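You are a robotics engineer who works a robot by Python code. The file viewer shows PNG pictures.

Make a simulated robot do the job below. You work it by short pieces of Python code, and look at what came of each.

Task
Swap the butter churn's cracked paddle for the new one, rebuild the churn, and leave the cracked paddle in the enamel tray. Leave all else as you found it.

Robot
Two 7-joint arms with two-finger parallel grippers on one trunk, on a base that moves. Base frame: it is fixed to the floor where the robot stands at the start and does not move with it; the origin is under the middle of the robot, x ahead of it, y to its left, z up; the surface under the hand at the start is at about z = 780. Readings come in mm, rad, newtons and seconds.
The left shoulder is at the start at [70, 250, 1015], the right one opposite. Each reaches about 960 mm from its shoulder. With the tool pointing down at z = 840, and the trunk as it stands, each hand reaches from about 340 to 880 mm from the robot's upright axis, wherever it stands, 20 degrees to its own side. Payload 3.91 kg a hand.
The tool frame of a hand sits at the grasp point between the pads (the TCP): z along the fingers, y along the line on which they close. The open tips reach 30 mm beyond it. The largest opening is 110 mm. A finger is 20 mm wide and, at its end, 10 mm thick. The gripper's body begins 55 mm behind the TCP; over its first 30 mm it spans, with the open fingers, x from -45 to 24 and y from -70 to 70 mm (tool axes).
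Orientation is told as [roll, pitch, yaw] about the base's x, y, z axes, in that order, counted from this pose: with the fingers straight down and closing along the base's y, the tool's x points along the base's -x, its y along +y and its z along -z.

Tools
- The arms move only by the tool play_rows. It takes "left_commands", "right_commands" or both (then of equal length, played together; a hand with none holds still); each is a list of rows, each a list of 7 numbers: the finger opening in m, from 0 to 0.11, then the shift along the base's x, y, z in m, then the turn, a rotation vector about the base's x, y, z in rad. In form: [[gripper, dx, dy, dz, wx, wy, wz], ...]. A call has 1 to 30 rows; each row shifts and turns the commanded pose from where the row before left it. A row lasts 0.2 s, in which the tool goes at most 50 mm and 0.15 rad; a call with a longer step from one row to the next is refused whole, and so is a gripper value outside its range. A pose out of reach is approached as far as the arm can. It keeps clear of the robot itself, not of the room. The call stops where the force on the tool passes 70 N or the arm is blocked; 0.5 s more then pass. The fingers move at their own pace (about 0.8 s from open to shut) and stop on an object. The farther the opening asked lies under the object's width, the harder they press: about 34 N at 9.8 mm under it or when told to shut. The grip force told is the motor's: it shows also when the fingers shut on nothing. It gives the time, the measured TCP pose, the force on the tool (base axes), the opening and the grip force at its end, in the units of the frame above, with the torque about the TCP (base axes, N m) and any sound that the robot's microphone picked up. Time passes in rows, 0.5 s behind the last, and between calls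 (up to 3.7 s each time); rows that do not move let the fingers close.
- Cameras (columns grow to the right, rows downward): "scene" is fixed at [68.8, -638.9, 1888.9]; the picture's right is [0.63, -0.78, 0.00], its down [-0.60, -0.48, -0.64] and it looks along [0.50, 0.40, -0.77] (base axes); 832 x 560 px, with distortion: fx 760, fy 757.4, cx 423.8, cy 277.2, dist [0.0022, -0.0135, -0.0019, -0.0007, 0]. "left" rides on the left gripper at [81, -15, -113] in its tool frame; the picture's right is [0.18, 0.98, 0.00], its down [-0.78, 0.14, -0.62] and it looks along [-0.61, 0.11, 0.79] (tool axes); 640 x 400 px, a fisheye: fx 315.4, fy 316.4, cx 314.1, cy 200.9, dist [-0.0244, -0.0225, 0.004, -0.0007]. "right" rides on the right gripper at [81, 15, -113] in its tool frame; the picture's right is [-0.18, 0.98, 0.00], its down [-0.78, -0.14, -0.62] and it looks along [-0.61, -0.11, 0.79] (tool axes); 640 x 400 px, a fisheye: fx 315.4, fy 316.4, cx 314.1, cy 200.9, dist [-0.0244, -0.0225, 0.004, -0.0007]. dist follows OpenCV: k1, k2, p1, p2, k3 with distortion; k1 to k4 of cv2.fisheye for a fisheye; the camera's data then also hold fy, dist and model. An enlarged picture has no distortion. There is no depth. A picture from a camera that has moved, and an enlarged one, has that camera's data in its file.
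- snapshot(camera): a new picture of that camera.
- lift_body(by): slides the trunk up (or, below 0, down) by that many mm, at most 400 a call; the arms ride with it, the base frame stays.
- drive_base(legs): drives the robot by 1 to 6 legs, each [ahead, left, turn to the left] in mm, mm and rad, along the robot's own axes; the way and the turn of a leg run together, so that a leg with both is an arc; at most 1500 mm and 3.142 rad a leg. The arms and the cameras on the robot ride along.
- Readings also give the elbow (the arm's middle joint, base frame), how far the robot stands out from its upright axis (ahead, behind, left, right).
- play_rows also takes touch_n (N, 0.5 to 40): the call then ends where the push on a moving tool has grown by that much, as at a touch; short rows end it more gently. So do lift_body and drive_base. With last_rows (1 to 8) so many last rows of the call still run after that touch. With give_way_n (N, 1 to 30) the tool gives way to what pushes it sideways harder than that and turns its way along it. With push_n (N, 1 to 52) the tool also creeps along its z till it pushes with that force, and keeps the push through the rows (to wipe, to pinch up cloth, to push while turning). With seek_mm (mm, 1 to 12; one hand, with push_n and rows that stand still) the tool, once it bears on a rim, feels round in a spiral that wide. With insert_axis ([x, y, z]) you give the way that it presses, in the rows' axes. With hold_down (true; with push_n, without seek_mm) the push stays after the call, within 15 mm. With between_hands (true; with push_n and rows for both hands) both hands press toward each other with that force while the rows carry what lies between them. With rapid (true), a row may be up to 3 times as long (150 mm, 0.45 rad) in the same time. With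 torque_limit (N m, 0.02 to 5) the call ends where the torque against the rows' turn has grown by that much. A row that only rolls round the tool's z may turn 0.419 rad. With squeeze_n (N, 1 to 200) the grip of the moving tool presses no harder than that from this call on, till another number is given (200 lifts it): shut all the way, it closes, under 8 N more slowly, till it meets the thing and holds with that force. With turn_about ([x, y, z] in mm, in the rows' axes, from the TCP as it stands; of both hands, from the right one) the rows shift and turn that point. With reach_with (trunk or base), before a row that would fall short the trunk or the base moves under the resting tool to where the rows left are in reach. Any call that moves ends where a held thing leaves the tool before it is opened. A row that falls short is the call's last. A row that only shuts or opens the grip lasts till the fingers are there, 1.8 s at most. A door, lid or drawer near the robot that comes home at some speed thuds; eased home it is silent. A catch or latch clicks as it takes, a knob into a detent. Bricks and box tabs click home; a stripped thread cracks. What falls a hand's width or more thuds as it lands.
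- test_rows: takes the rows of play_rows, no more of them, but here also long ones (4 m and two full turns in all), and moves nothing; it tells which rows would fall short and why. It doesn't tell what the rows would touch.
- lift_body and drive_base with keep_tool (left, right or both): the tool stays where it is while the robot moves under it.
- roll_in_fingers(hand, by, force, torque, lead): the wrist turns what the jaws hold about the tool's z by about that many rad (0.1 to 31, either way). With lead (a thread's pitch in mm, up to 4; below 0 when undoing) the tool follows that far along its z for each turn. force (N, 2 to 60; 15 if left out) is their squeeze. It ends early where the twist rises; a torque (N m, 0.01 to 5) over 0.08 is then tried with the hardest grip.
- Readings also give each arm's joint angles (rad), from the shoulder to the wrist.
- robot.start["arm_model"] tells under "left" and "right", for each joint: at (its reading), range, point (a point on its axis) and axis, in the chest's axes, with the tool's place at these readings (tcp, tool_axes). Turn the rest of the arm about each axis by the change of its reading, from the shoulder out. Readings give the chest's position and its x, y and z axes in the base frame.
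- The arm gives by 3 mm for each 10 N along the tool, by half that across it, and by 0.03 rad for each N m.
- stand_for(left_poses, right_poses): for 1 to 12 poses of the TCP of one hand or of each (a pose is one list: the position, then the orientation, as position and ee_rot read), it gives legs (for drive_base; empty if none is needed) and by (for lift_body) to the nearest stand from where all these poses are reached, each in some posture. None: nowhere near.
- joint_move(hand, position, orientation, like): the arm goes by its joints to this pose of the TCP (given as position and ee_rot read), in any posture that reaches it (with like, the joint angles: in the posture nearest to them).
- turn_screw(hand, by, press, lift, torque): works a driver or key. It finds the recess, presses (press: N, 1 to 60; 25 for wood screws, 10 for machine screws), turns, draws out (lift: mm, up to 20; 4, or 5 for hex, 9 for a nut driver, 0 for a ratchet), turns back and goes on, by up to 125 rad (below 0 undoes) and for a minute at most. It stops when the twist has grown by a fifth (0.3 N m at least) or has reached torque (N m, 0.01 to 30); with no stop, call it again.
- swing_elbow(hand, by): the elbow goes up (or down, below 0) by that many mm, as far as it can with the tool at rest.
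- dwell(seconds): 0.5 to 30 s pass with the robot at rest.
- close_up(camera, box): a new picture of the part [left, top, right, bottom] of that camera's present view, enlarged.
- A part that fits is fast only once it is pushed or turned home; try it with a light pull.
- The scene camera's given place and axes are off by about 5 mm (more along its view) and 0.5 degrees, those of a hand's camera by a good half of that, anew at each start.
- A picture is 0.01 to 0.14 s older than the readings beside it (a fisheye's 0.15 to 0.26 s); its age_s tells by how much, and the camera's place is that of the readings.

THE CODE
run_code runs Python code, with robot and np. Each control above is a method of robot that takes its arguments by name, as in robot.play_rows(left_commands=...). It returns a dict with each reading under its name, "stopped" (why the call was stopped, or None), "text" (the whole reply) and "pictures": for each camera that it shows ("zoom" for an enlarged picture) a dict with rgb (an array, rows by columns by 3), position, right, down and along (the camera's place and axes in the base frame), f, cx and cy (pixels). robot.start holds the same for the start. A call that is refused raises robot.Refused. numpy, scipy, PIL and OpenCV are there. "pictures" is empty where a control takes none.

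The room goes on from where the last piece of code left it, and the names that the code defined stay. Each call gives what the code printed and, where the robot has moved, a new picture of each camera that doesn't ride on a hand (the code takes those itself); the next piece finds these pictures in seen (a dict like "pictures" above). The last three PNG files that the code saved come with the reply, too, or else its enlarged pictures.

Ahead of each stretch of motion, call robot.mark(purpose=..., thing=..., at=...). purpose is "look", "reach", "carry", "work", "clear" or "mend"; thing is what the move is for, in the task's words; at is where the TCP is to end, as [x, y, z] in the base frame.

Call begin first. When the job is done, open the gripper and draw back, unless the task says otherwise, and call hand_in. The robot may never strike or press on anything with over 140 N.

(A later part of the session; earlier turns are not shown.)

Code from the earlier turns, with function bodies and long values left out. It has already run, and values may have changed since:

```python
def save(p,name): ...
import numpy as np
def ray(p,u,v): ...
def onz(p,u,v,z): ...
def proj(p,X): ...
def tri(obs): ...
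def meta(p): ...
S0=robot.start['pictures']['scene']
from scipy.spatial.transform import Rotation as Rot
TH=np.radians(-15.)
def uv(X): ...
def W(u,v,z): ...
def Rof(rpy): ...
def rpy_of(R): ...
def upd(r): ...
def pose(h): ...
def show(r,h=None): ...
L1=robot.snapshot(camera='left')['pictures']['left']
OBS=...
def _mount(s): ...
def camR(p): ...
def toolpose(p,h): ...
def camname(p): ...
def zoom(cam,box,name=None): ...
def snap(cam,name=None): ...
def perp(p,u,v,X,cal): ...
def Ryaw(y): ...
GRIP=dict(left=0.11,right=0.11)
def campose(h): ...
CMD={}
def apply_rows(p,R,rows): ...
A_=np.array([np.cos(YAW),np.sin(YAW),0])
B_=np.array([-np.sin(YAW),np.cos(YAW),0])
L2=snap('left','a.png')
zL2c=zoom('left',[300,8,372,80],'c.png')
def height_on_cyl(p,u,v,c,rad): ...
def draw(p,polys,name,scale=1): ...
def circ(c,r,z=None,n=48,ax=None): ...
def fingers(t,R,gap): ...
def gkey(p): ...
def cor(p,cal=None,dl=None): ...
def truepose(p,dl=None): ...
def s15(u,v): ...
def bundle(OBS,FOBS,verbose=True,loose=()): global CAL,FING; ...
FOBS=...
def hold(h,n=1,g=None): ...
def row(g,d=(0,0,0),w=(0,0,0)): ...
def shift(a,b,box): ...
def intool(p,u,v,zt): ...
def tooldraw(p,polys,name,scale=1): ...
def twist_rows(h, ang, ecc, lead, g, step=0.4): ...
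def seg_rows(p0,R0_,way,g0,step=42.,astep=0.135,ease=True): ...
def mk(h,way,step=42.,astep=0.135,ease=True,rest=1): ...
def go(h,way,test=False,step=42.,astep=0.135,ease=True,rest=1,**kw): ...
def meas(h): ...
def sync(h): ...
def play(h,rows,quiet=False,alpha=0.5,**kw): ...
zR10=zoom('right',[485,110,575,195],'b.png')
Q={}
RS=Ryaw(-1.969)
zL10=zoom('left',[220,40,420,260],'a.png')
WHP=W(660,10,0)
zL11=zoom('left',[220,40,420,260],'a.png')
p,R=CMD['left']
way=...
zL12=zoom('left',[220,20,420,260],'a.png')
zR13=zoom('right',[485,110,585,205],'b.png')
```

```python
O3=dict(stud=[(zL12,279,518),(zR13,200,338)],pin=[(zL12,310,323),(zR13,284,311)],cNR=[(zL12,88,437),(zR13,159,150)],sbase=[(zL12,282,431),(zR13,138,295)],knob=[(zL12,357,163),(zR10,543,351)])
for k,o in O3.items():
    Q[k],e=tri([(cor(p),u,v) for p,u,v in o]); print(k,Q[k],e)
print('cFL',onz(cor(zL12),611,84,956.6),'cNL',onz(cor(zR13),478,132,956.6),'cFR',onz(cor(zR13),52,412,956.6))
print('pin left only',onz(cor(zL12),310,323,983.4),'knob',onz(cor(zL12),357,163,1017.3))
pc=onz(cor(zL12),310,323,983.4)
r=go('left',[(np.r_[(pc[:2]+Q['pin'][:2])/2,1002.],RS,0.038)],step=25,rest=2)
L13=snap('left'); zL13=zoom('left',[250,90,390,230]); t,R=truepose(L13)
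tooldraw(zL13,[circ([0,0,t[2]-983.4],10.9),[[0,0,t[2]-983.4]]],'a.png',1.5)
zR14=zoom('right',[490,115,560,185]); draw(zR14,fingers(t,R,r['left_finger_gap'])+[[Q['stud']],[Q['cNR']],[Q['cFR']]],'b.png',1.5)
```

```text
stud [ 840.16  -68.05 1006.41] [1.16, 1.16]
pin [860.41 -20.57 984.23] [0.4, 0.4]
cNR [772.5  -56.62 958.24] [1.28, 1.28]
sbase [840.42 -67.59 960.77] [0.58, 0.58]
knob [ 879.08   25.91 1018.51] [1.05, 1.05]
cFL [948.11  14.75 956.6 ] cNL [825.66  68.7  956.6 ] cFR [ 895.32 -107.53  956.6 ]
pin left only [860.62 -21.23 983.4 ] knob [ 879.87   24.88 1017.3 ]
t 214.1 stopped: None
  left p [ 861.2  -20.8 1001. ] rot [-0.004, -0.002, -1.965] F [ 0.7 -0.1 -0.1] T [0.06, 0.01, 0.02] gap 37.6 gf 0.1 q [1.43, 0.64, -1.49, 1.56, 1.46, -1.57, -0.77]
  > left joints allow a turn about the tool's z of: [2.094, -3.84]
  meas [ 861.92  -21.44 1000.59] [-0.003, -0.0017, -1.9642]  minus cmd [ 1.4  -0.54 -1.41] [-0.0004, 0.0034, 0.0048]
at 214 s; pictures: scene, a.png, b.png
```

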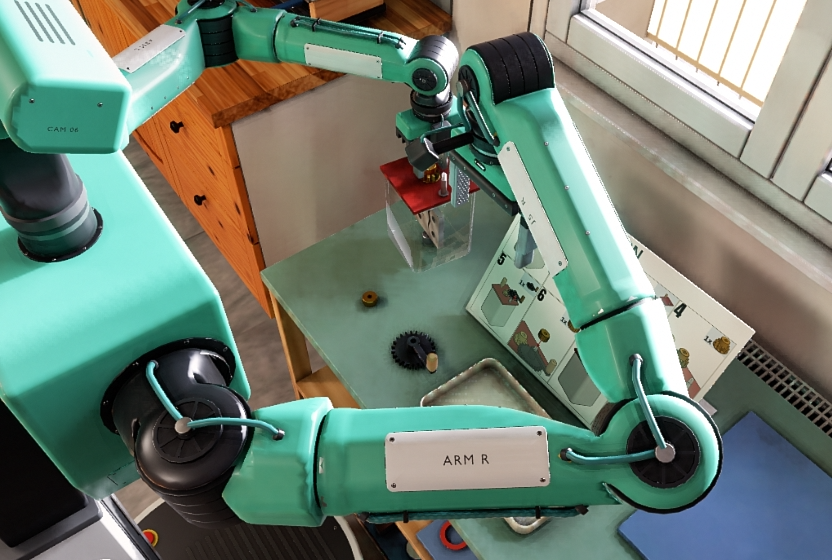

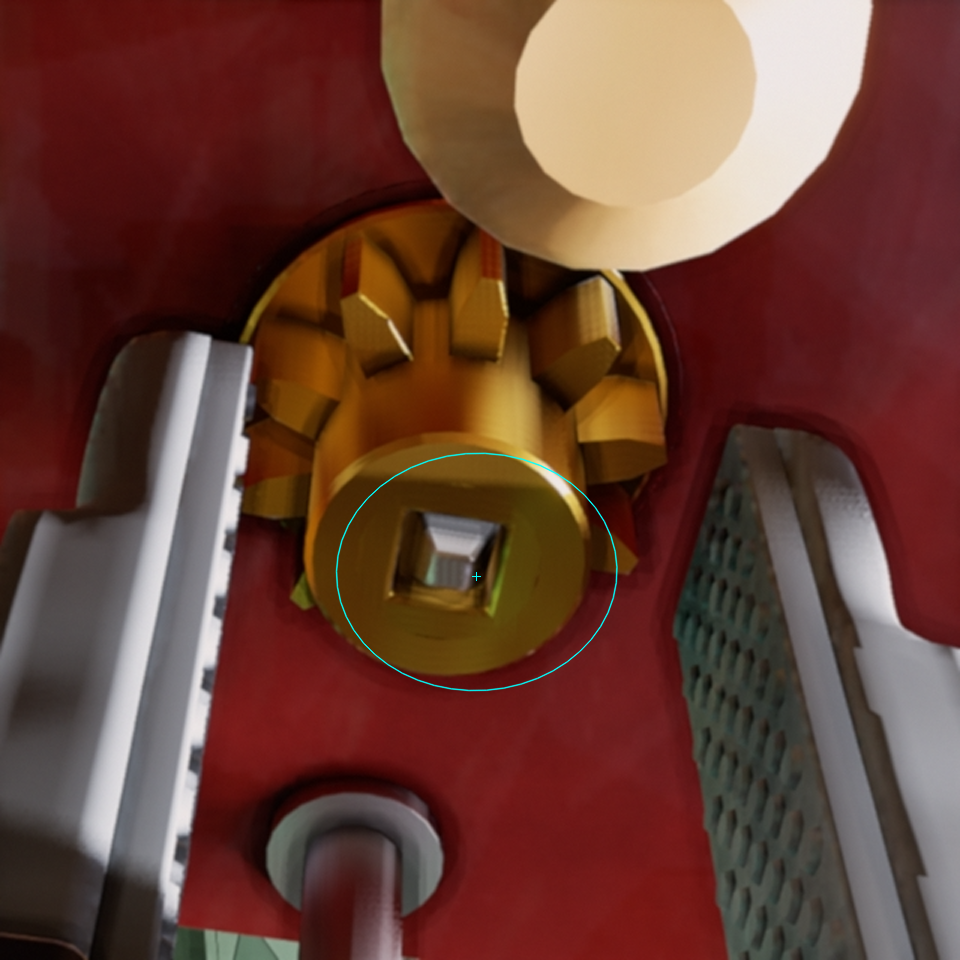

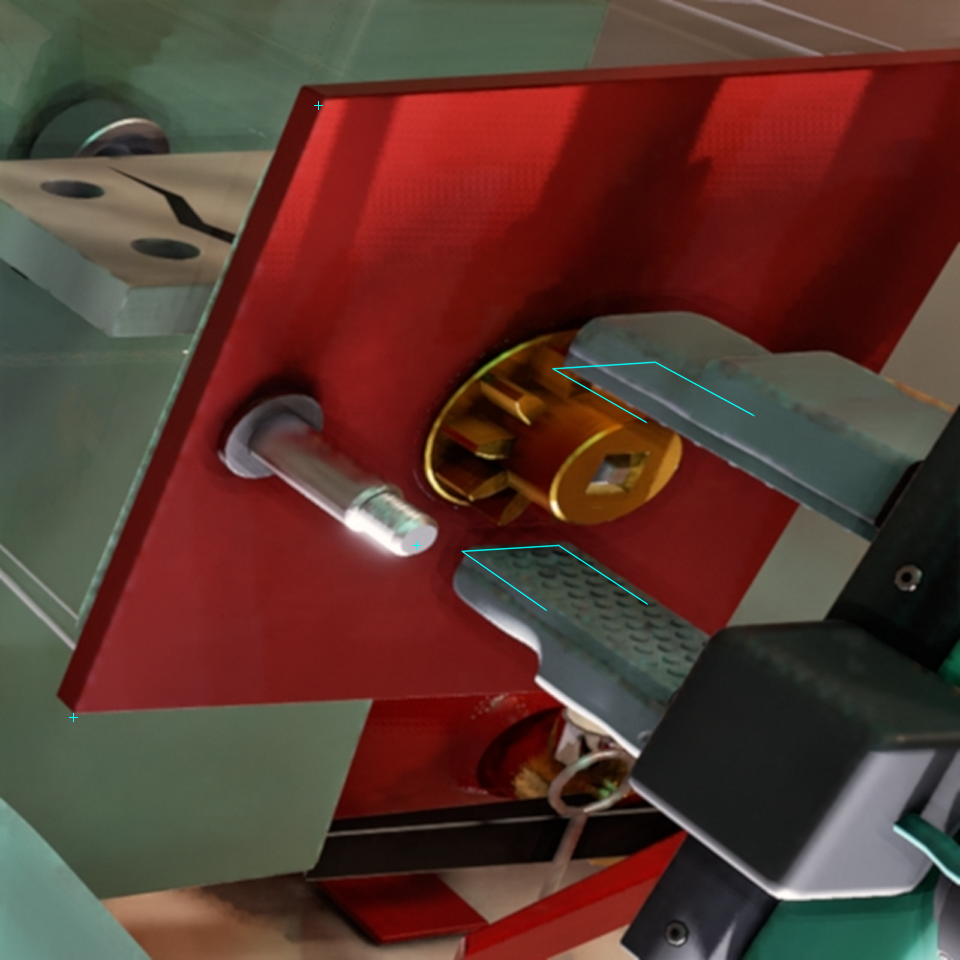

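```python
e=intool(zL13,*s15(447,560),17.8); print(e)
d=R@np.array([e[0]*0.7,e[1]*0.9,-0.6])
r=play('left',[row(0.038,d),row(0.038),row(0.0),row(0.0),row(0.0)],alpha=0.3)
PIN_REF=dict(pose=meas('left'),cmd=CMD['left'],z=zoom('left',[250,90,390,230],'a.png'),zw=zoom('left',[180,20,460,300]),zr=zoom('right',[490,115,560,185]))
robot.mark(purpose='carry',thing='brass pinion to the table',at=[float(x) for x in W(660,88,826)])
r=play('left',[row(0,(0,0,3))]+[row(0,(0,0,7))]*5+[row(0)],touch_n=4)
zL14=zoom('left',[250,60,390,230],'b.png'); zR15=zoom('right',[495,120,565,190],'c.png')
```

```text
[ 0.45 -2.39 17.8 ]
t 215.6 stopped: None
  left p [ 856.8  -21.1 1002.5] rot [-0.004, -0.002, -1.965] F [0.6 0.1 0.7] T [0.01, 0.02, 0.0] gap 21.9 gf 34.7 q [1.43, 0.64, -1.48, 1.57, 1.46, -1.57, -0.76]
  > left joints allow a turn about the tool's z of: [2.094, -3.84]
  meas [ 857.74  -20.54 1001.74] [-0.0032, -0.0024, -1.9651]  minus cmd [-1.61 -0.48 -0.16] [-0.0008, 0.0021, 0.0015]
t 217.8 stopped: None
  left p [ 858.6  -19.9 1039.6] rot [-0.004, -0.002, -1.965] F [ 0.1  0.3 -0.4] T [0.01, 0.0, -0.01] gap 21.9 gf 33.4 q [1.47, 0.65, -1.45, 1.58, 1.49, -1.63, -0.76]
  > left joints allow a turn about the tool's z of: [2.094, -3.665]
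  meas [ 858.69  -20.21 1039.28] [-0.0035, -0.0023, -1.9654]  minus cmd [-0.18 -0.01 -0.57] [-0.0004, 0.0017, 0.0007]
at 218 s; pictures: scene, a.png, b.png, c.png
```

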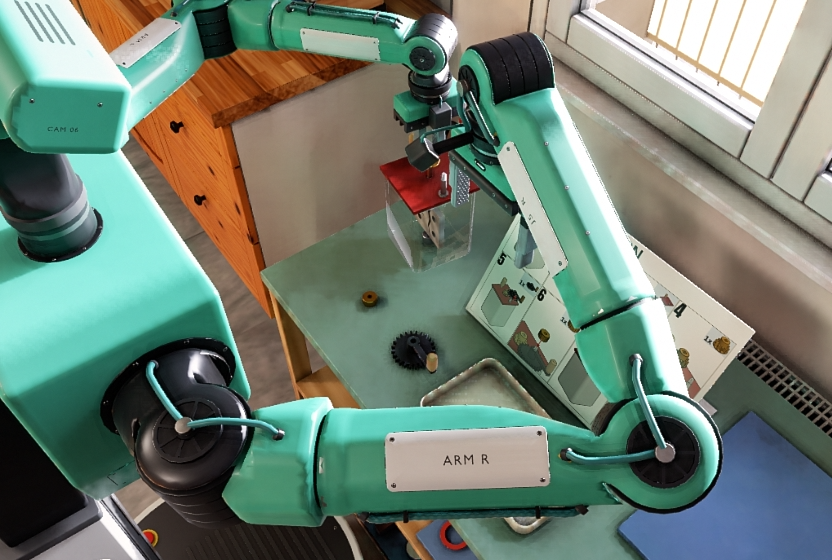

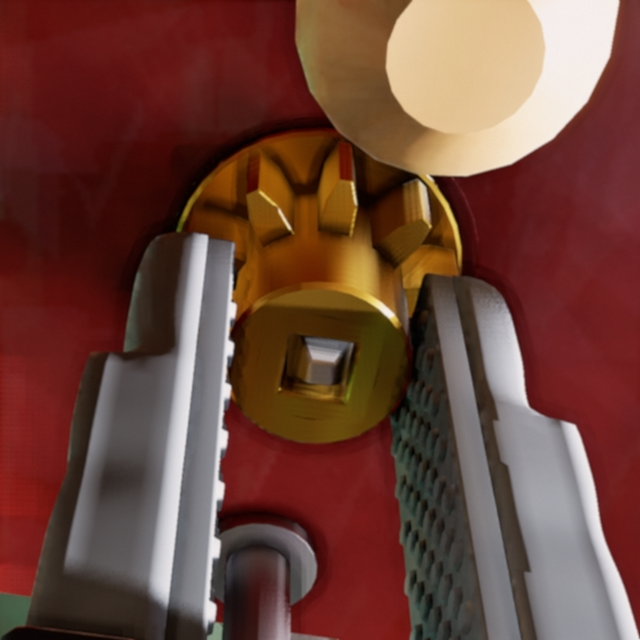

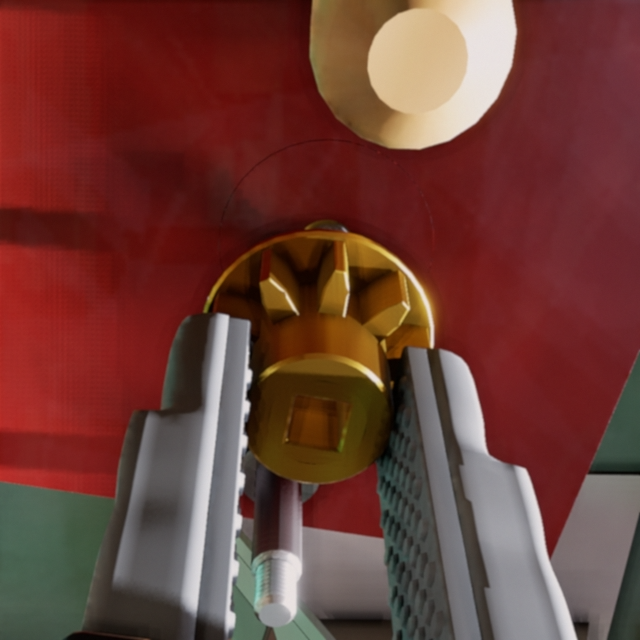

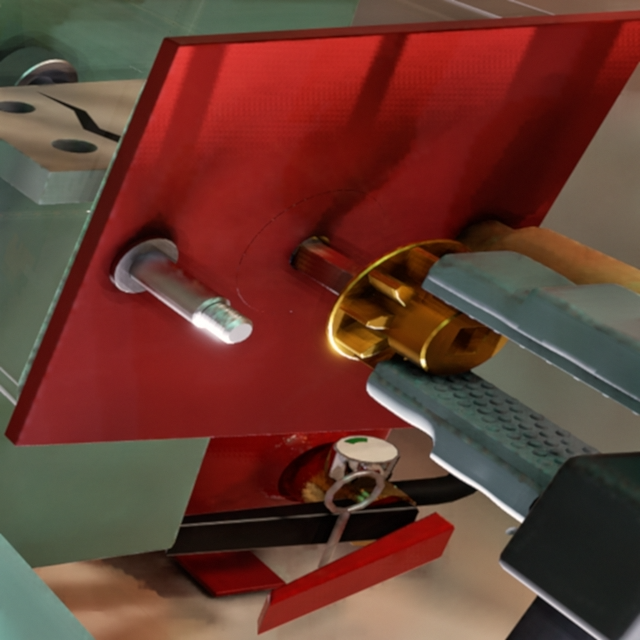

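```python
PIN_UP=dict(pose=meas('left'),z=zL14,zr=zR15)
PINP=W(660,92,0); p,R=CMD['left']
r=go('left',[(p-A_*70+[0,0,8],None,0.0),(W(700,160,1035),None,0.0),(W(664,110,950),None,0.0),(PINP+[0,0,834],None,0.0)],rest=0)
r=play('left',[row(0,(0,0,-3))]*5,touch_n=3)
zL15=zoom('left',[250,60,390,230],'a.png')
print(shift(zL14,zL15,(240,230,420,480)))
```

```text
t 220.5 stopped: None
  left p [663.4 -81.4 832.1] rot [-0.004, 0.0, -1.965] F [ 0.  -0.5 -0.8] T [0.04, 0.04, 0.0] gap 21.9 gf 34.1 q [1.16, 0.53, -1.68, 1.89, 1.13, -1.4, -0.27]
  > left joints allow a turn about the tool's z of: [2.793, -3.84]
  meas [663.89 -81.69 831.95] [-0.0037, -0.001, -1.9641]  minus cmd [ 2.57  0.26 -2.05] [0.0011, 0.0005, 0.0017]
t 222.0 stopped: stopped in row 5 (left hand): the force on the tool changed by as much as was asked; the commanded pose now lies on the row's line, as far along as the tool got
  left p [661.6 -81.1 824.4] rot [-0.004, 0.0, -1.965] F [ 0.1  0.3 -0.6] T [-0.06, -0.05, 0.0] gap 21.9 gf 34.0 q [1.14, 0.53, -1.68, 1.88, 1.11, -1.39, -0.27]
  > left joints allow a turn about the tool's z of: [2.793, -3.84]
  > stopped in row 5 (left hand): the force on the tool changed by as much as was asked; the commanded pose now lies on the row's line, as far along as the tool got
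  meas [662.18 -80.8  823.38] [-0.0034, -0.0, -1.9646]  minus cmd [-0.43  1.02  5.41] [0.0013, -0.0004, 0.0004]
(array([-0.31,  0.25], dtype=float32), 0.39)
at 222 s; pictures: scene, a.png
```

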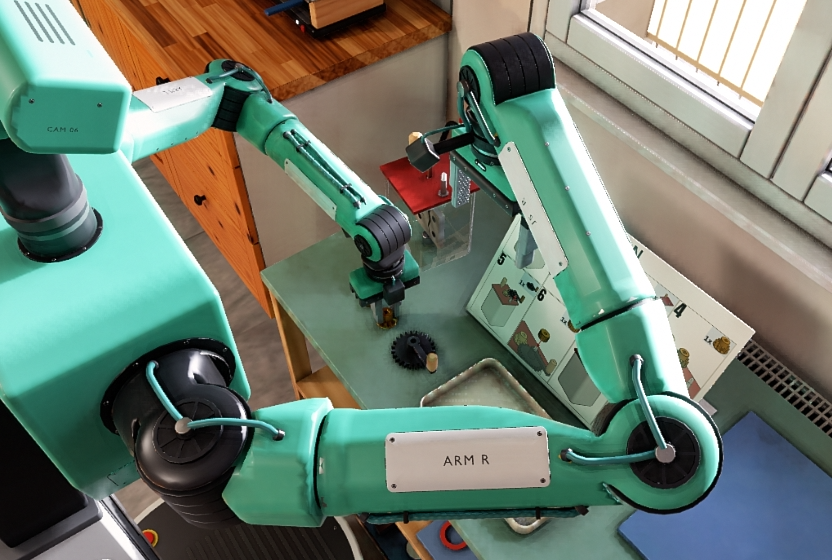

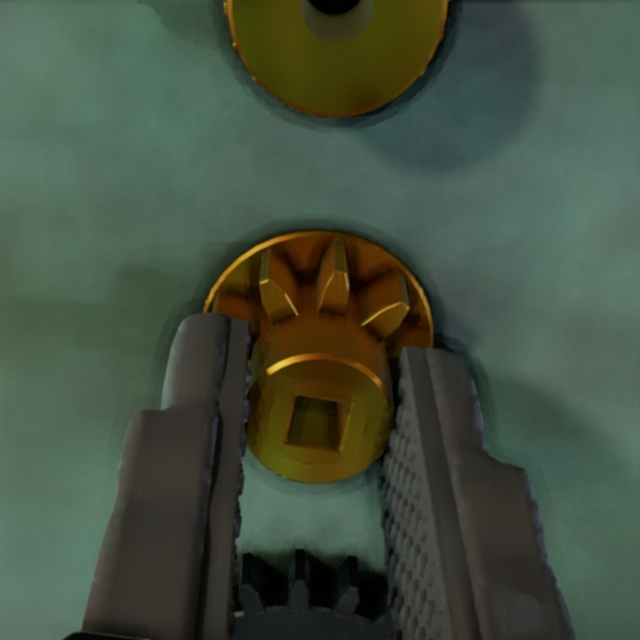

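```python
r=play('left',[row(0,(0,0,-0.6)),row(0.038),row(0.038)],alpha=0.5,quiet=True)
PIN_SET=dict(pose=meas('left'),z=zoom('left',[250,60,390,230])); print(PIN_SET['pose'][0])
p,R=CMD['left']; RL=Ryaw(-0.394); KN=np.array([879.5,25.4,1017.3])
robot.mark(purpose='reach',thing="lid's wooden knob",at=[879.5,25.4,1005])
way=[(p+[0,0,45],None,0.038,30),(W(672,150,985),Ryaw(-1.4),0.042),(W(735,210,1068),Ryaw(-0.9),0.042),(np.r_[KN[:2],1068.],RL,0.042)]
r=go('left',way,rest=2)
L16=snap('left'); zL16=zoom('left',[130,10,420,250],'a.png'); zR16=zoom('right',[485,110,585,205],'b.png')
zS16=zoom('scene',[345,280,415,345],'c.png')
```

```text
[661.37 -80.88 823.89]
t 226.4 stopped: None
  left p [ 878.3   24.5 1069.8] rot [0.003, 0.005, -0.394] F [ 0.3 -0.1 -0.5] T [0.01, -0.03, 0.0] gap 41.8 gf 0.1 q [1.45, 0.71, -1.34, 1.56, 1.48, -1.73, 0.72]
  > left joints allow a turn about the tool's z of: [3.665, -2.269]
  meas [ 878.76   25.11 1069.07] [0.0035, 0.0051, -0.3941]  minus cmd [-0.74 -0.29  1.07] [0.0052, 0.0034, -0.0001]
at 226 s; pictures: scene, a.png, b.png, c.png
```

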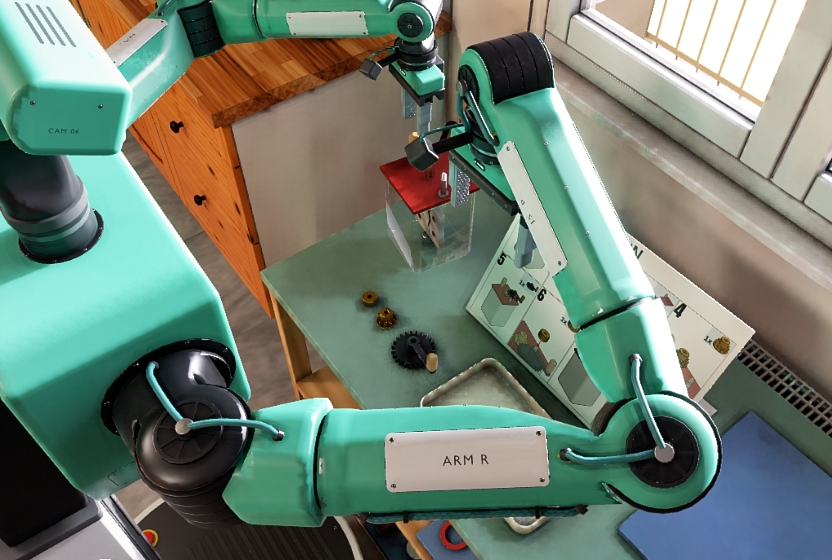

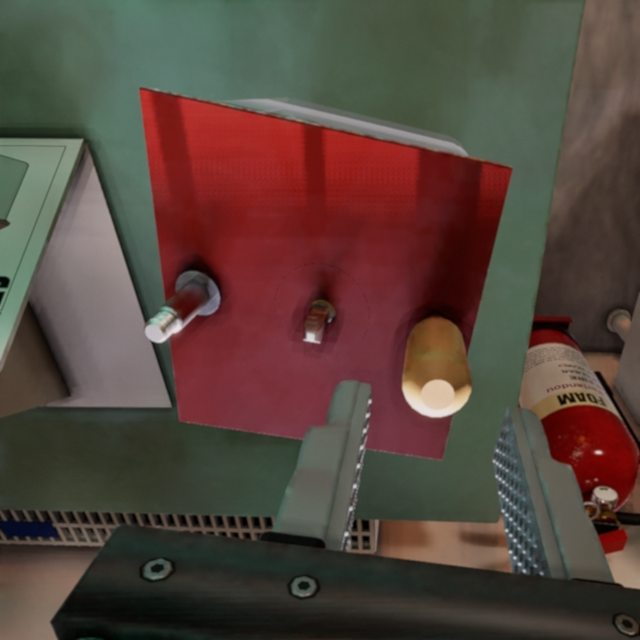

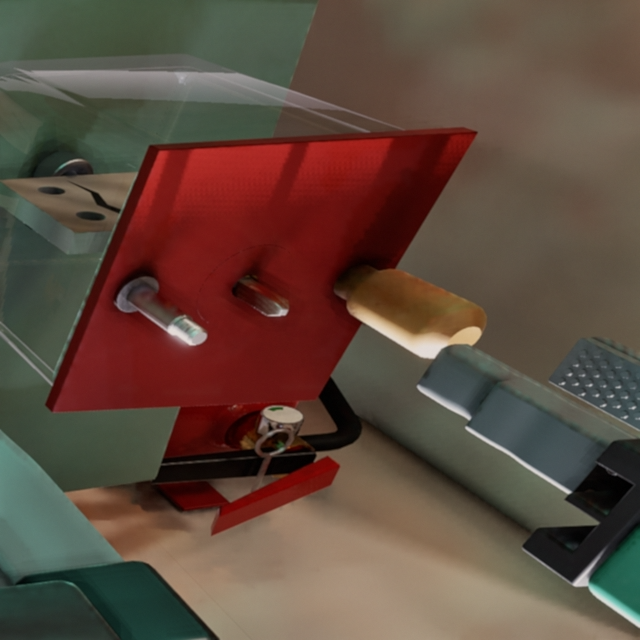

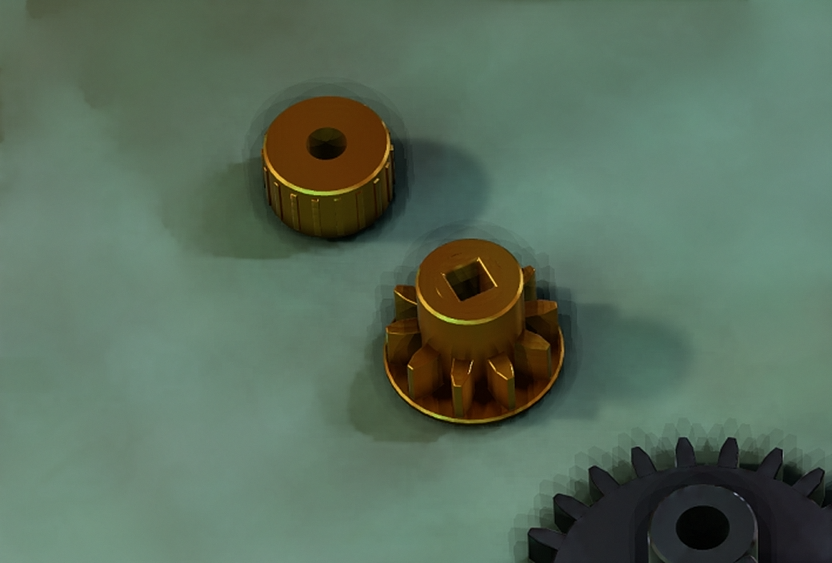

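```python
OBS.update(
 stud2=[(zL12,279,518),(zR13,200,338),(zL16,155,332),(zR16,200,338)],
 knob2=[(zL12,357,163),(zL16,437,394),(zR16,465,338)],
 cNR2=[(zL12,88,437),(zR13,159,150),(zL16,140,88),(zR16,159,150)],
 cNL2=[(zR13,478,132),(zL16,512,169),(zR16,478,132)],
 cFL2=[(zL12,611,84),(zL16,443,459)],
 cFR2=[(zR13,52,412),(zL16,179,421),(zR16,52,412)],
 tip2=[(zL16,312,337),(zR16,283,310)])
P=bundle(OBS,FOBS,loose=[L2])
t,R=truepose(L16); print('true',t,rpy_of(R)); print('knob in tool',R.T@(P['knob2']-t))
```

```text
left [-2.31  0.22 -4.8 ] [ 0.1  -0.22  0.  ]
right [ 0.85 -0.73  3.35] [ 0.01 -0.03  0.13]
scene [ 0.86  3.27 -6.55] [-0.06  0.07  0.08]
left [ 740.8   63.2 1349.6] [ 0.63 -0.25 -0.03] [-0.75 -1.96 -0.34]
left [ 799.2   42.7 1181.4] [-0.29 -0.72  0.8 ] [-0.92  0.92 -0.33]
left [ 855.7   13.  1199.7] [ 0.46  0.65 -0.3 ] [ 3.85 -1.49  1.4 ]
left [ 859.    14.3 1140.6] [-0.56  0.24  0.34] [-0.66 -0.22 -0.22]
left [ 879.7   58.6 1166.5] [-0.31  0.97 -1.16] [ 1.39 -0.22 -1.16]
right [ 519.9 -283.6 1376.5] [ 0.34 -0.15  0.16] [-0.39 -1.07 -0.03]
right [ 520.  -284.1 1376.3] [-0.14  0.16 -0.28] [-0.2   0.99  0.36]
right [ 520.1 -283.8 1376.4] [ 0.26 -0.1   0.2 ] [-0.04 -0.92 -0.03]
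right [ 520.9 -283.4 1375.2] [ 0.11 -0.14 -0.02] [-0.39  1.64  0.41]
finger [ 0.92  9.6  29.74] cost 52.36347184127562
nut [ 838.25  -67.17 1009.41] [0.25, 0.48, 0.18, 0.09, 0.15, 0.27]
tip [859.35 -20.01 983.51] [0.27, 0.28, 0.39, 0.13, 0.08]
crank [ 811.1  -127.23 1029.74] [0.42, 0.68, 0.33, 0.29, 0.11]
knob [ 879.51   25.91 1017.46] [0.13, 0.27, 0.48]
cNL [826.1   67.84 956.85] [0.5, 0.25, 0.24]
cNR [770.96 -53.87 956.73] [0.08, 1.14, 0.81, 0.38, 0.09, 0.08]
cFR [ 892.93 -108.18  956.76] [0.68, 0.31, 0.4, 0.36, 0.03, 0.23]
cFL [947.97  13.54 955.74] [0.7, 0.56]
stud2 [ 840.74  -67.05 1005.98] [0.11, 0.09, 0.13, 0.05]
knob2 [ 879.68   26.29 1018.35] [0.09, 0.09, 0.43]
cNR2 [773.35 -55.52 957.74] [0.13, 0.23, 0.09, 0.25]
cNL2 [825.18  67.15 958.9 ] [0.22, 0.07, 0.19]
cFL2 [946.8   16.57 958.8 ] [0.02, 0.03]
cFR2 [ 896.41 -107.78  957.58] [0.16, 0.09, 0.15]
tip2 [861.6  -20.2  983.69] [0.06, 0.32]
f [0.07, 0.09, 0.12, 0.19, 0.11, 0.17, 0.34, 0.43, 0.44, 0.35, 0.37, 0.32, 0.6, 0.77, 0.26, 0.08]
true [ 878.94   25.   1069.14] [ 0.    0.01 -0.39]
knob in tool [-0.48  1.32 50.79]
at 226 s; pictures: none, as the robot has not moved
```

```python
r=go('left',[(np.array([879.9,26.2,1006.]),RL,0.042)],step=25,rest=2)
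L17=snap('left'); zL17=zoom('left',[100,20,420,300]); t,R=truepose(L17)
tooldraw(zL17,[circ([0,0,t[2]-1018],6),circ([0,0,t[2]-1011],12),circ([0,0,t[2]-958],7.5)],'a.png',1.5)
zR17=zoom('right',[505,120,585,200]); draw(zR17,fingers(t,R,r['left_finger_gap'])+[[P['stud2']],[P['cNL2']],[P['knob2']]],'b.png',1.5)
```

```text
t 227.8 stopped: None
  left p [ 878.3   25.8 1006.6] rot [-0.001, -0.001, -0.395] F [ 0.4 -0.1  0.1] T [-0.01, 0.0, -0.03] gap 41.8 gf 0.1 q [1.37, 0.72, -1.38, 1.56, 1.42, -1.62, 0.71]
  > left joints allow a turn about the tool's z of: [3.665, -2.269]
  meas [ 879.3    26.08 1006.29] [-0.0015, -0.0012, -0.3961]  minus cmd [-0.6  -0.12  0.29] [-0.0018, -0.0005, -0.0021]
at 228 s; pictures: scene, a.png, b.png
```

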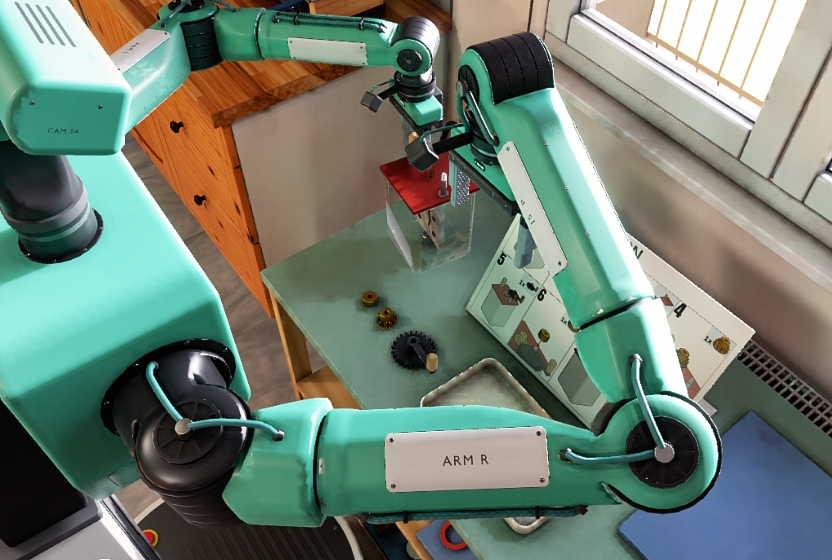

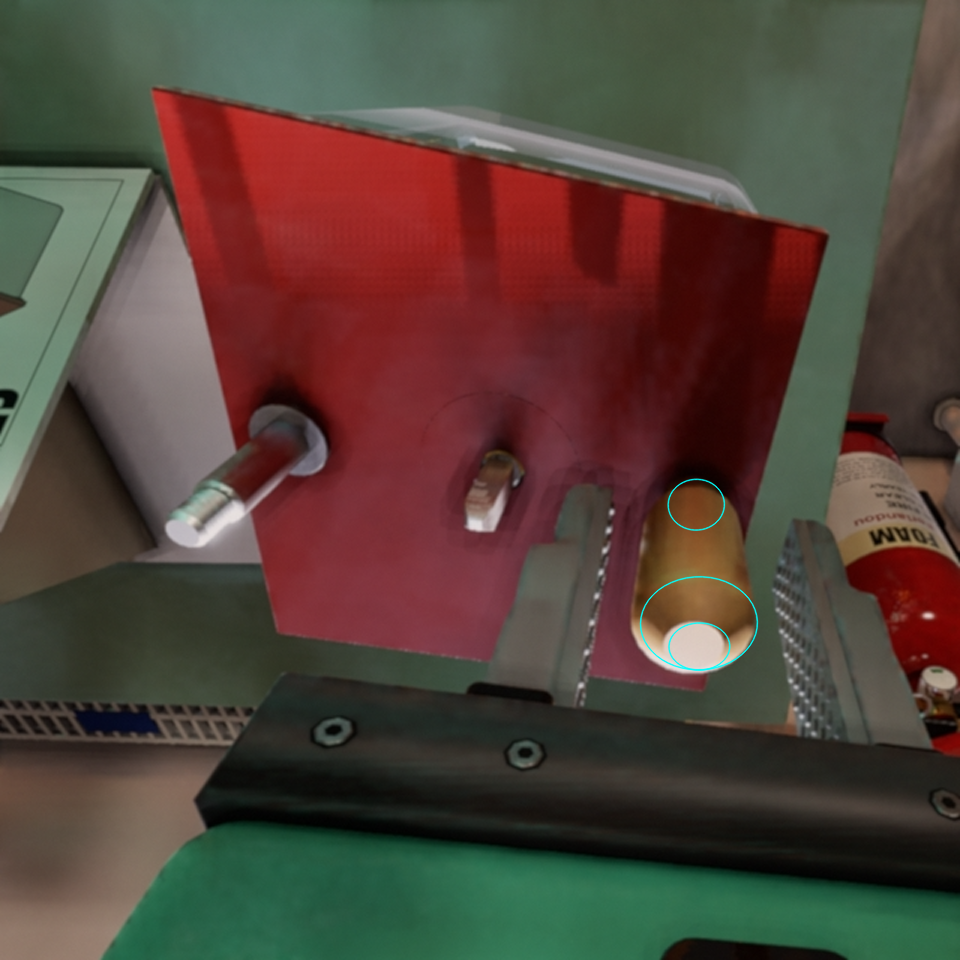

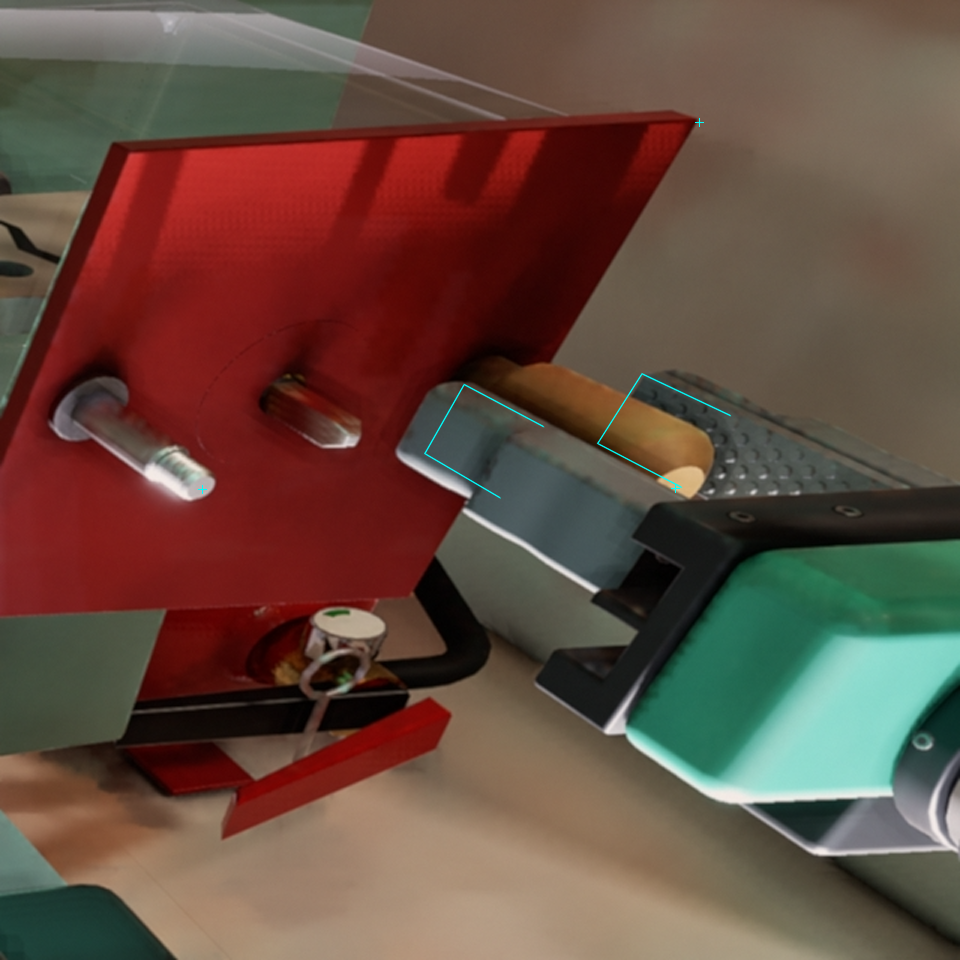

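```python
r=play('left',[row(0.0,-B_*0.5),row(0.0),row(0.0)],alpha=0.3)
LID_REF=dict(pose=meas('left'),cmd=CMD['left'],z=zoom('left',[100,20,420,300]),full=snap('left'),zr=zoom('right',[485,110,585,205]),zs=zoom('scene',[380,150,500,280]))
robot.mark(purpose='carry',thing='lid off the jar',at=[879.5,25.7,1070])
r=play('left',[row(0,(0,0,3)),row(0,(0,0,5))]+[row(0,(0,0,8))]*7+[row(0)],touch_n=14)
zL18=zoom('left',[100,20,420,300],'a.png'); zR18=zoom('right',[480,105,600,215],'b.png'); zS18=zoom('scene',[370,125,500,280],'c.png')
```

```text
t 228.8 stopped: None
  left p [ 877.9   25.4 1006.4] rot [-0.003, 0.0, -0.395] F [ 0.4 -1.   0.2] T [-0.02, -0.02, -0.03] gap 25.2 gf 33.7 q [1.37, 0.72, -1.38, 1.56, 1.42, -1.62, 0.71]
  > left joints allow a turn about the tool's z of: [3.665, -2.269]
  meas [ 878.92   25.63 1006.04] [-0.0029, -0.0002, -0.3965]  minus cmd [-0.47 -0.05 -0.1 ] [-0.0018, 0.0012, -0.0014]
t 232.4 stopped: None
  left p [ 877.7   26.  1069.6] rot [0.0, -0.001, -0.395] F [ 0.1 -0.6 -5.6] T [0.24, -0.1, 0.03] gap 25.2 gf 34.0 q [1.44, 0.72, -1.34, 1.57, 1.47, -1.71, 0.72]
  > left joints allow a turn about the tool's z of: [3.665, -2.269]
  meas [ 878.61   26.78 1069.6 ] [0.0008, -0.0016, -0.3938]  minus cmd [-0.64  1.12 -0.51] [0.0016, -0.0019, 0.0017]
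at 232 s; pictures: scene, a.png, b.png, c.png
```

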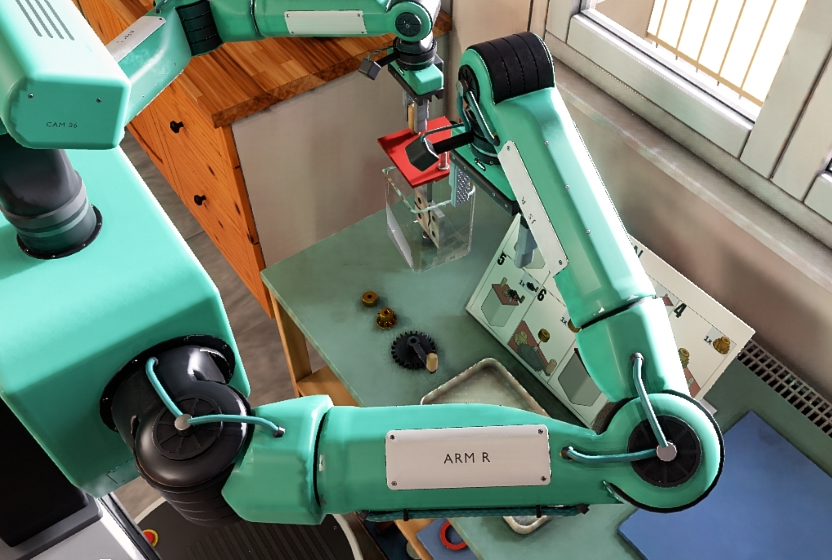

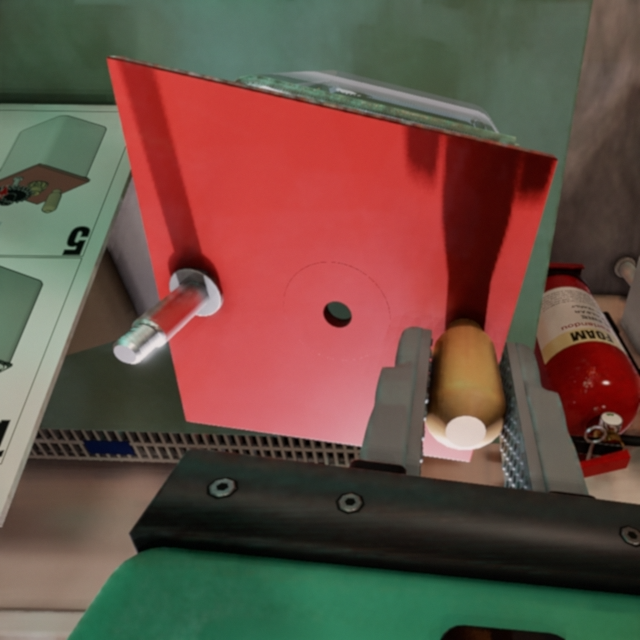

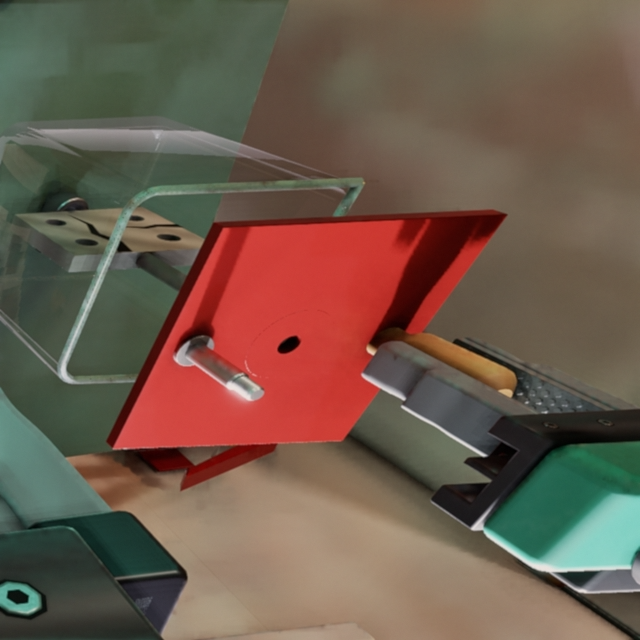

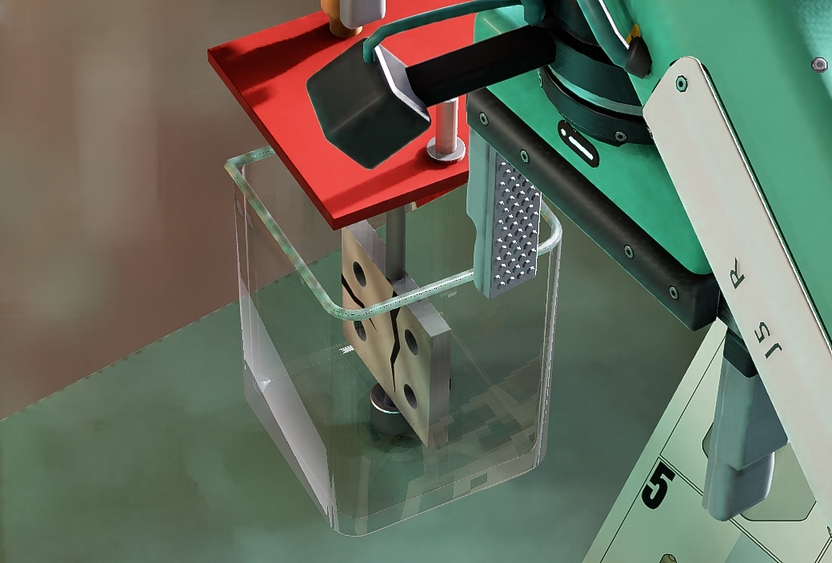

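```python
LID_UP=dict(pose=meas('left'),cmd=CMD['left'],z=zL18,zr=zR18,zs=zS18)
cs=[onz(cor(zL2c),u,v,983.5) for u,v in[(275,290),(368,307),(347,408),(256,390)]]
print('square yaw',[np.degrees(np.arctan2(*(cs[(i+1)%4]-cs[i])[[1,0]]))%90-90 for i in range(4)],[np.linalg.norm(cs[(i+1)%4]-cs[i]) for i in range(4)])
print('counter corner',uv(tri([(cor(S0),214,115),(cor(L1),547,29)])[0]))
sync('right')
def play2(lrows,rrows,alpha=0.5,**kw):
    n=max(len(lrows),len(rrows)); lrows=lrows+[row(lrows[-1][0])]*(n-len(lrows)); rrows=rrows+[row(rrows[-1][0])]*(n-len(rrows))
    r=robot.play_rows(left_commands=lrows,right_commands=rrows,**kw); show(r)
    for h,rows in(('left',lrows),('right',rrows)):
        GRIP[h]=rows[-1][0]; CMD[h]=apply_rows(*CMD[h],rows); t,R=meas(h); e=t-CMD[h][0]; w=Rot.from_matrix(R@CMD[h][1].T).as_rotvec()
        print(h,'meas',t,np.round(rpy_of(R),4).tolist(),' minus cmd',e,np.round(w,4).tolist())
        if r['stopped']: CMD[h]=(t,R)
        else: CMD[h]=(CMD[h][0]+alpha*e,Rot.from_rotvec(alpha*w).as_matrix()@CMD[h][1])
    return r
def longrows(h,poses,g=0.04,start=None):
    p,R=start or CMD[h]; rows=[]
    for q,S in poses:
        rows.append(row(g,q-p,Rot.from_matrix(S@R.T).as_rotvec())); p,R=q,S
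    return rows
SL=np.radians(55); RG=Rof([0,-SL,-0.42]); G=np.array([861,-20,971.]); TG=G-22*RG[:,2]+2*RG[:,0]
PRE=TG-60*RG[:,2]
RT=Rof([0,np.pi/2-SL,TH-np.pi/2]); GT=W(672,-318,792); TT=GT-22*RT[:,2]+2*RT[:,0]
print(TG,PRE,TT,RT[:,2])
RM=Rof([0,-0.3,-1.1])
seq=[(PRE,RG),(TG,RG),(TG+[0,0,185],RG),(W(690,0,1130),Rof([0,-0.7,-0.8])),(W(672,-250,1000),Rof([0,0.1,-1.6])),(TT+[0,0,60],RT),(TT,RT)]
print(robot.test_rows(right_commands=longrows('right',seq))['text'])
LP=W(610,445,1068); RLP=Ryaw(-2.1)
print(robot.test_rows(left_commands=longrows('left',[(W(760,400,1072),Ryaw(-1.1)),(LP,RLP)],0.0))['text'])
```

```text
square yaw [np.float64(-22.985985671851097), np.float64(-23.77276609616291), np.float64(-23.959012813819726), np.float64(-24.25754093356062)] [np.float64(9.060570899119778), np.float64(8.847650758662116), np.float64(9.133322045381219), np.float64(8.693858024137375)]
counter corner [619.36 628.3  918.17]
[843.5  -12.18 981.98] [ 798.62    7.86 1016.39] [ 563.96 -491.7   811.17] [ 0.15  0.55 -0.82]
right hand would fall short: row 3 (row 3: the arm would meet the other arm; short by 5.0 mm and 0.0 rad; another posture of the arm reaches the last pose; with reach_with the robot looks for a place from which the rows are in reach)
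every row is in reach
at 232 s; pictures: scene
```

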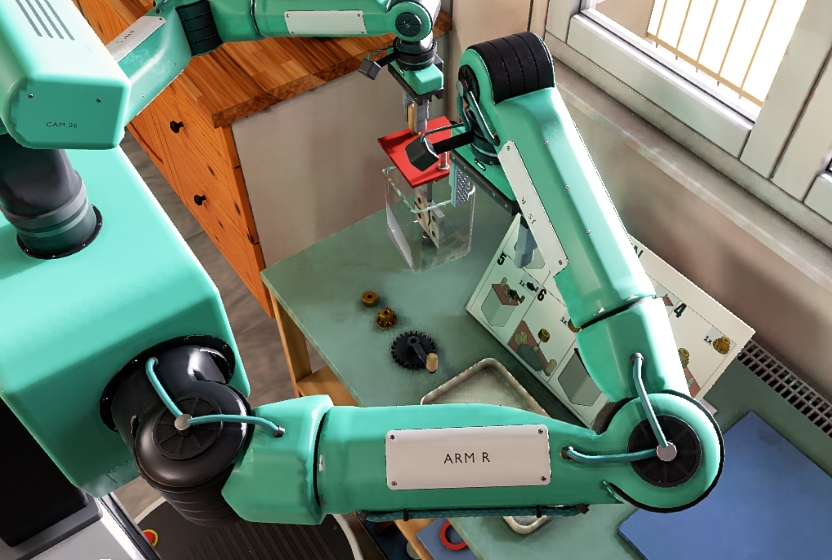

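```python
p,R=CMD['left']; LP=W(610,445,1080)
lway=[(p+[0,0,12]+B_*5,None,0.0,20),(W(760,400,1082),Ryaw(-1.15),0.0),(LP,RLP,0.0)]
lrows=mk('left',lway,rest=0)
pr,Rr=CMD['right']
rway=[(W(690,0,1170),Rof([0,-0.45,-0.35]),0.04,28),(PRE+[0,0,25]-A_*15,Rof([0,-0.9,-0.42]),0.04,30),(PRE,RG,0.04,25)]
rrows=mk('right',rway,rest=2); print(len(lrows),len(rrows))
n=max(len(lrows),len(rrows)); l2=lrows+[row(0)]*(n-len(lrows)); r2=rrows+[row(0.04)]*(n-len(rrows))
ext=longrows('right',seq[1:],start=(PRE,RG))
txt=robot.test_rows(left_commands=l2+[row(0)]*len(ext),right_commands=r2+ext)['text']; print(txt)
if 'short' not in txt:
    robot.mark(purpose='reach',thing='cracked paddle (left hand holds the lid aside)',at=[float(x) for x in TG])
    r=play2(lrows,rrows)
    R19=snap('right','a.png'); L19=snap('left','b.png'); zS19=zoom('scene',[370,145,500,280],'c.png')
```

```text
15 20
every row is in reach
t 237.4 stopped: None
  left p [ 704.   271.  1079.4] rot [-0.001, -0.004, -2.105] F [-0.2  0.6 -5.3] T [-0.15, -0.22, 0.0] gap 25.2 gf 34.1 q [1.34, 1.51, -1.24, 2.21, 1.62, -1.66, -1.12]
  right p [ 796.1    7.5 1017.1] rot [-0.003, -0.955, -0.42] F [ 1.   0.2 -1. ] T [-0.01, 0.04, -0.01] gap 40.4 gf 0.0 q [1.65, -0.28, -1.94, 1.48, -2.35, 1.58, -1.09]
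  > left joints allow a turn about the tool's z of: [1.745, -4.014]
  > right joints allow a turn about the tool's z of: [4.363, -1.571]
left meas [ 704.58  271.1  1079.58] [-0.0007, -0.0036, -2.104]  minus cmd [ 0.19 -0.86 -0.42] [-0.0028, 0.0024, -0.004]
right meas [ 794.89    7.89 1016.77] [-0.0017, -0.955, -0.4219]  minus cmd [-3.73  0.03  0.37] [0.0011, 0.0049, -0.0033]
at 237 s; pictures: scene, a.png, b.png, c.png
```

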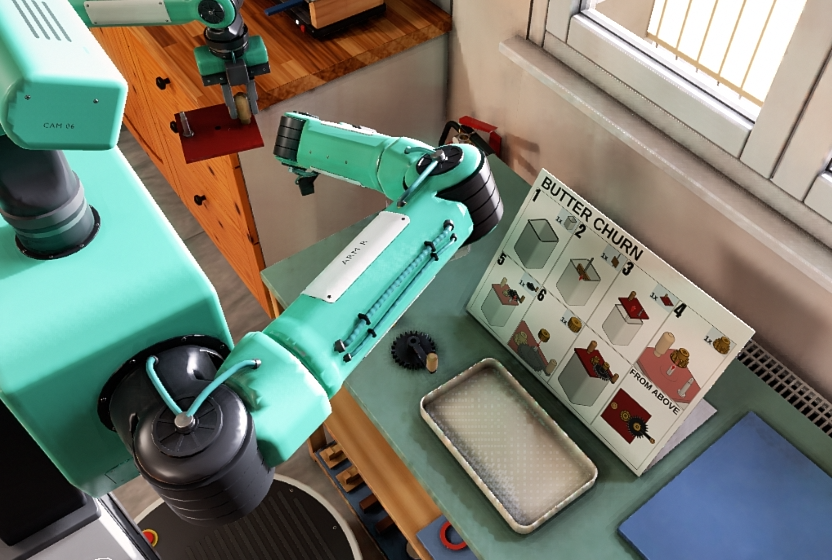

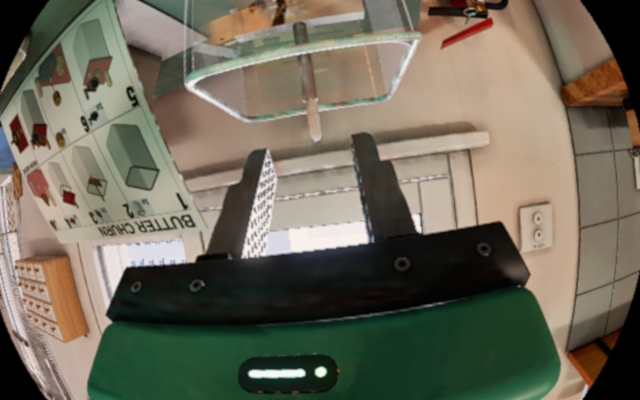

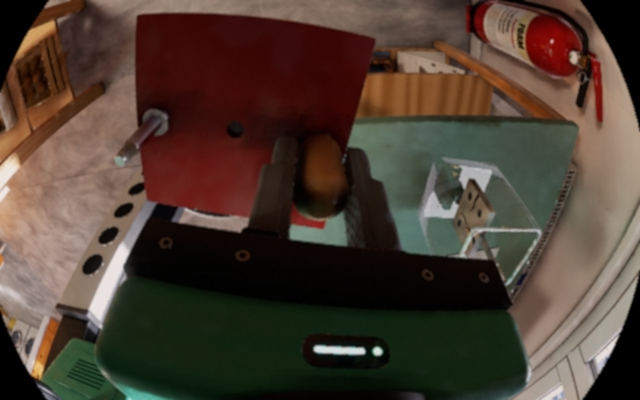

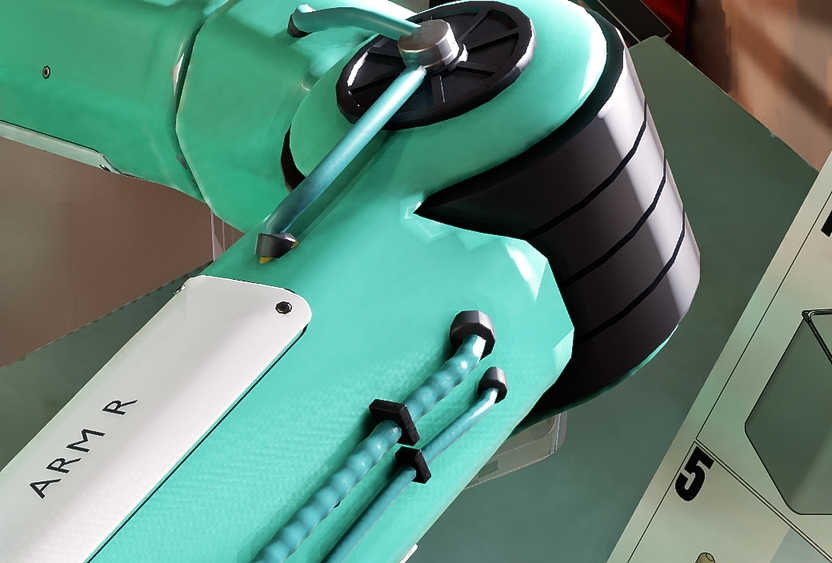

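```python
zR19=zoom('right',[175,0,435,160],'a.png'); zL19=zoom('left',[410,150,550,290],'b.png'); zR19b=zoom('right',[275,70,355,150],'c.png')
print(proj(cor(zR19b),[860,-20,983]),proj(cor(zR19),[860,-20,983]),proj(cor(zL19),[860,-20,983]),proj(cor(zL19),[860,-20,800]))
```

```text
[347.65 558.91] [355.63 489.6 ] [362.73 527.58] [174.49 234.61]
at 237 s; pictures: a.png, b.png, c.png
```

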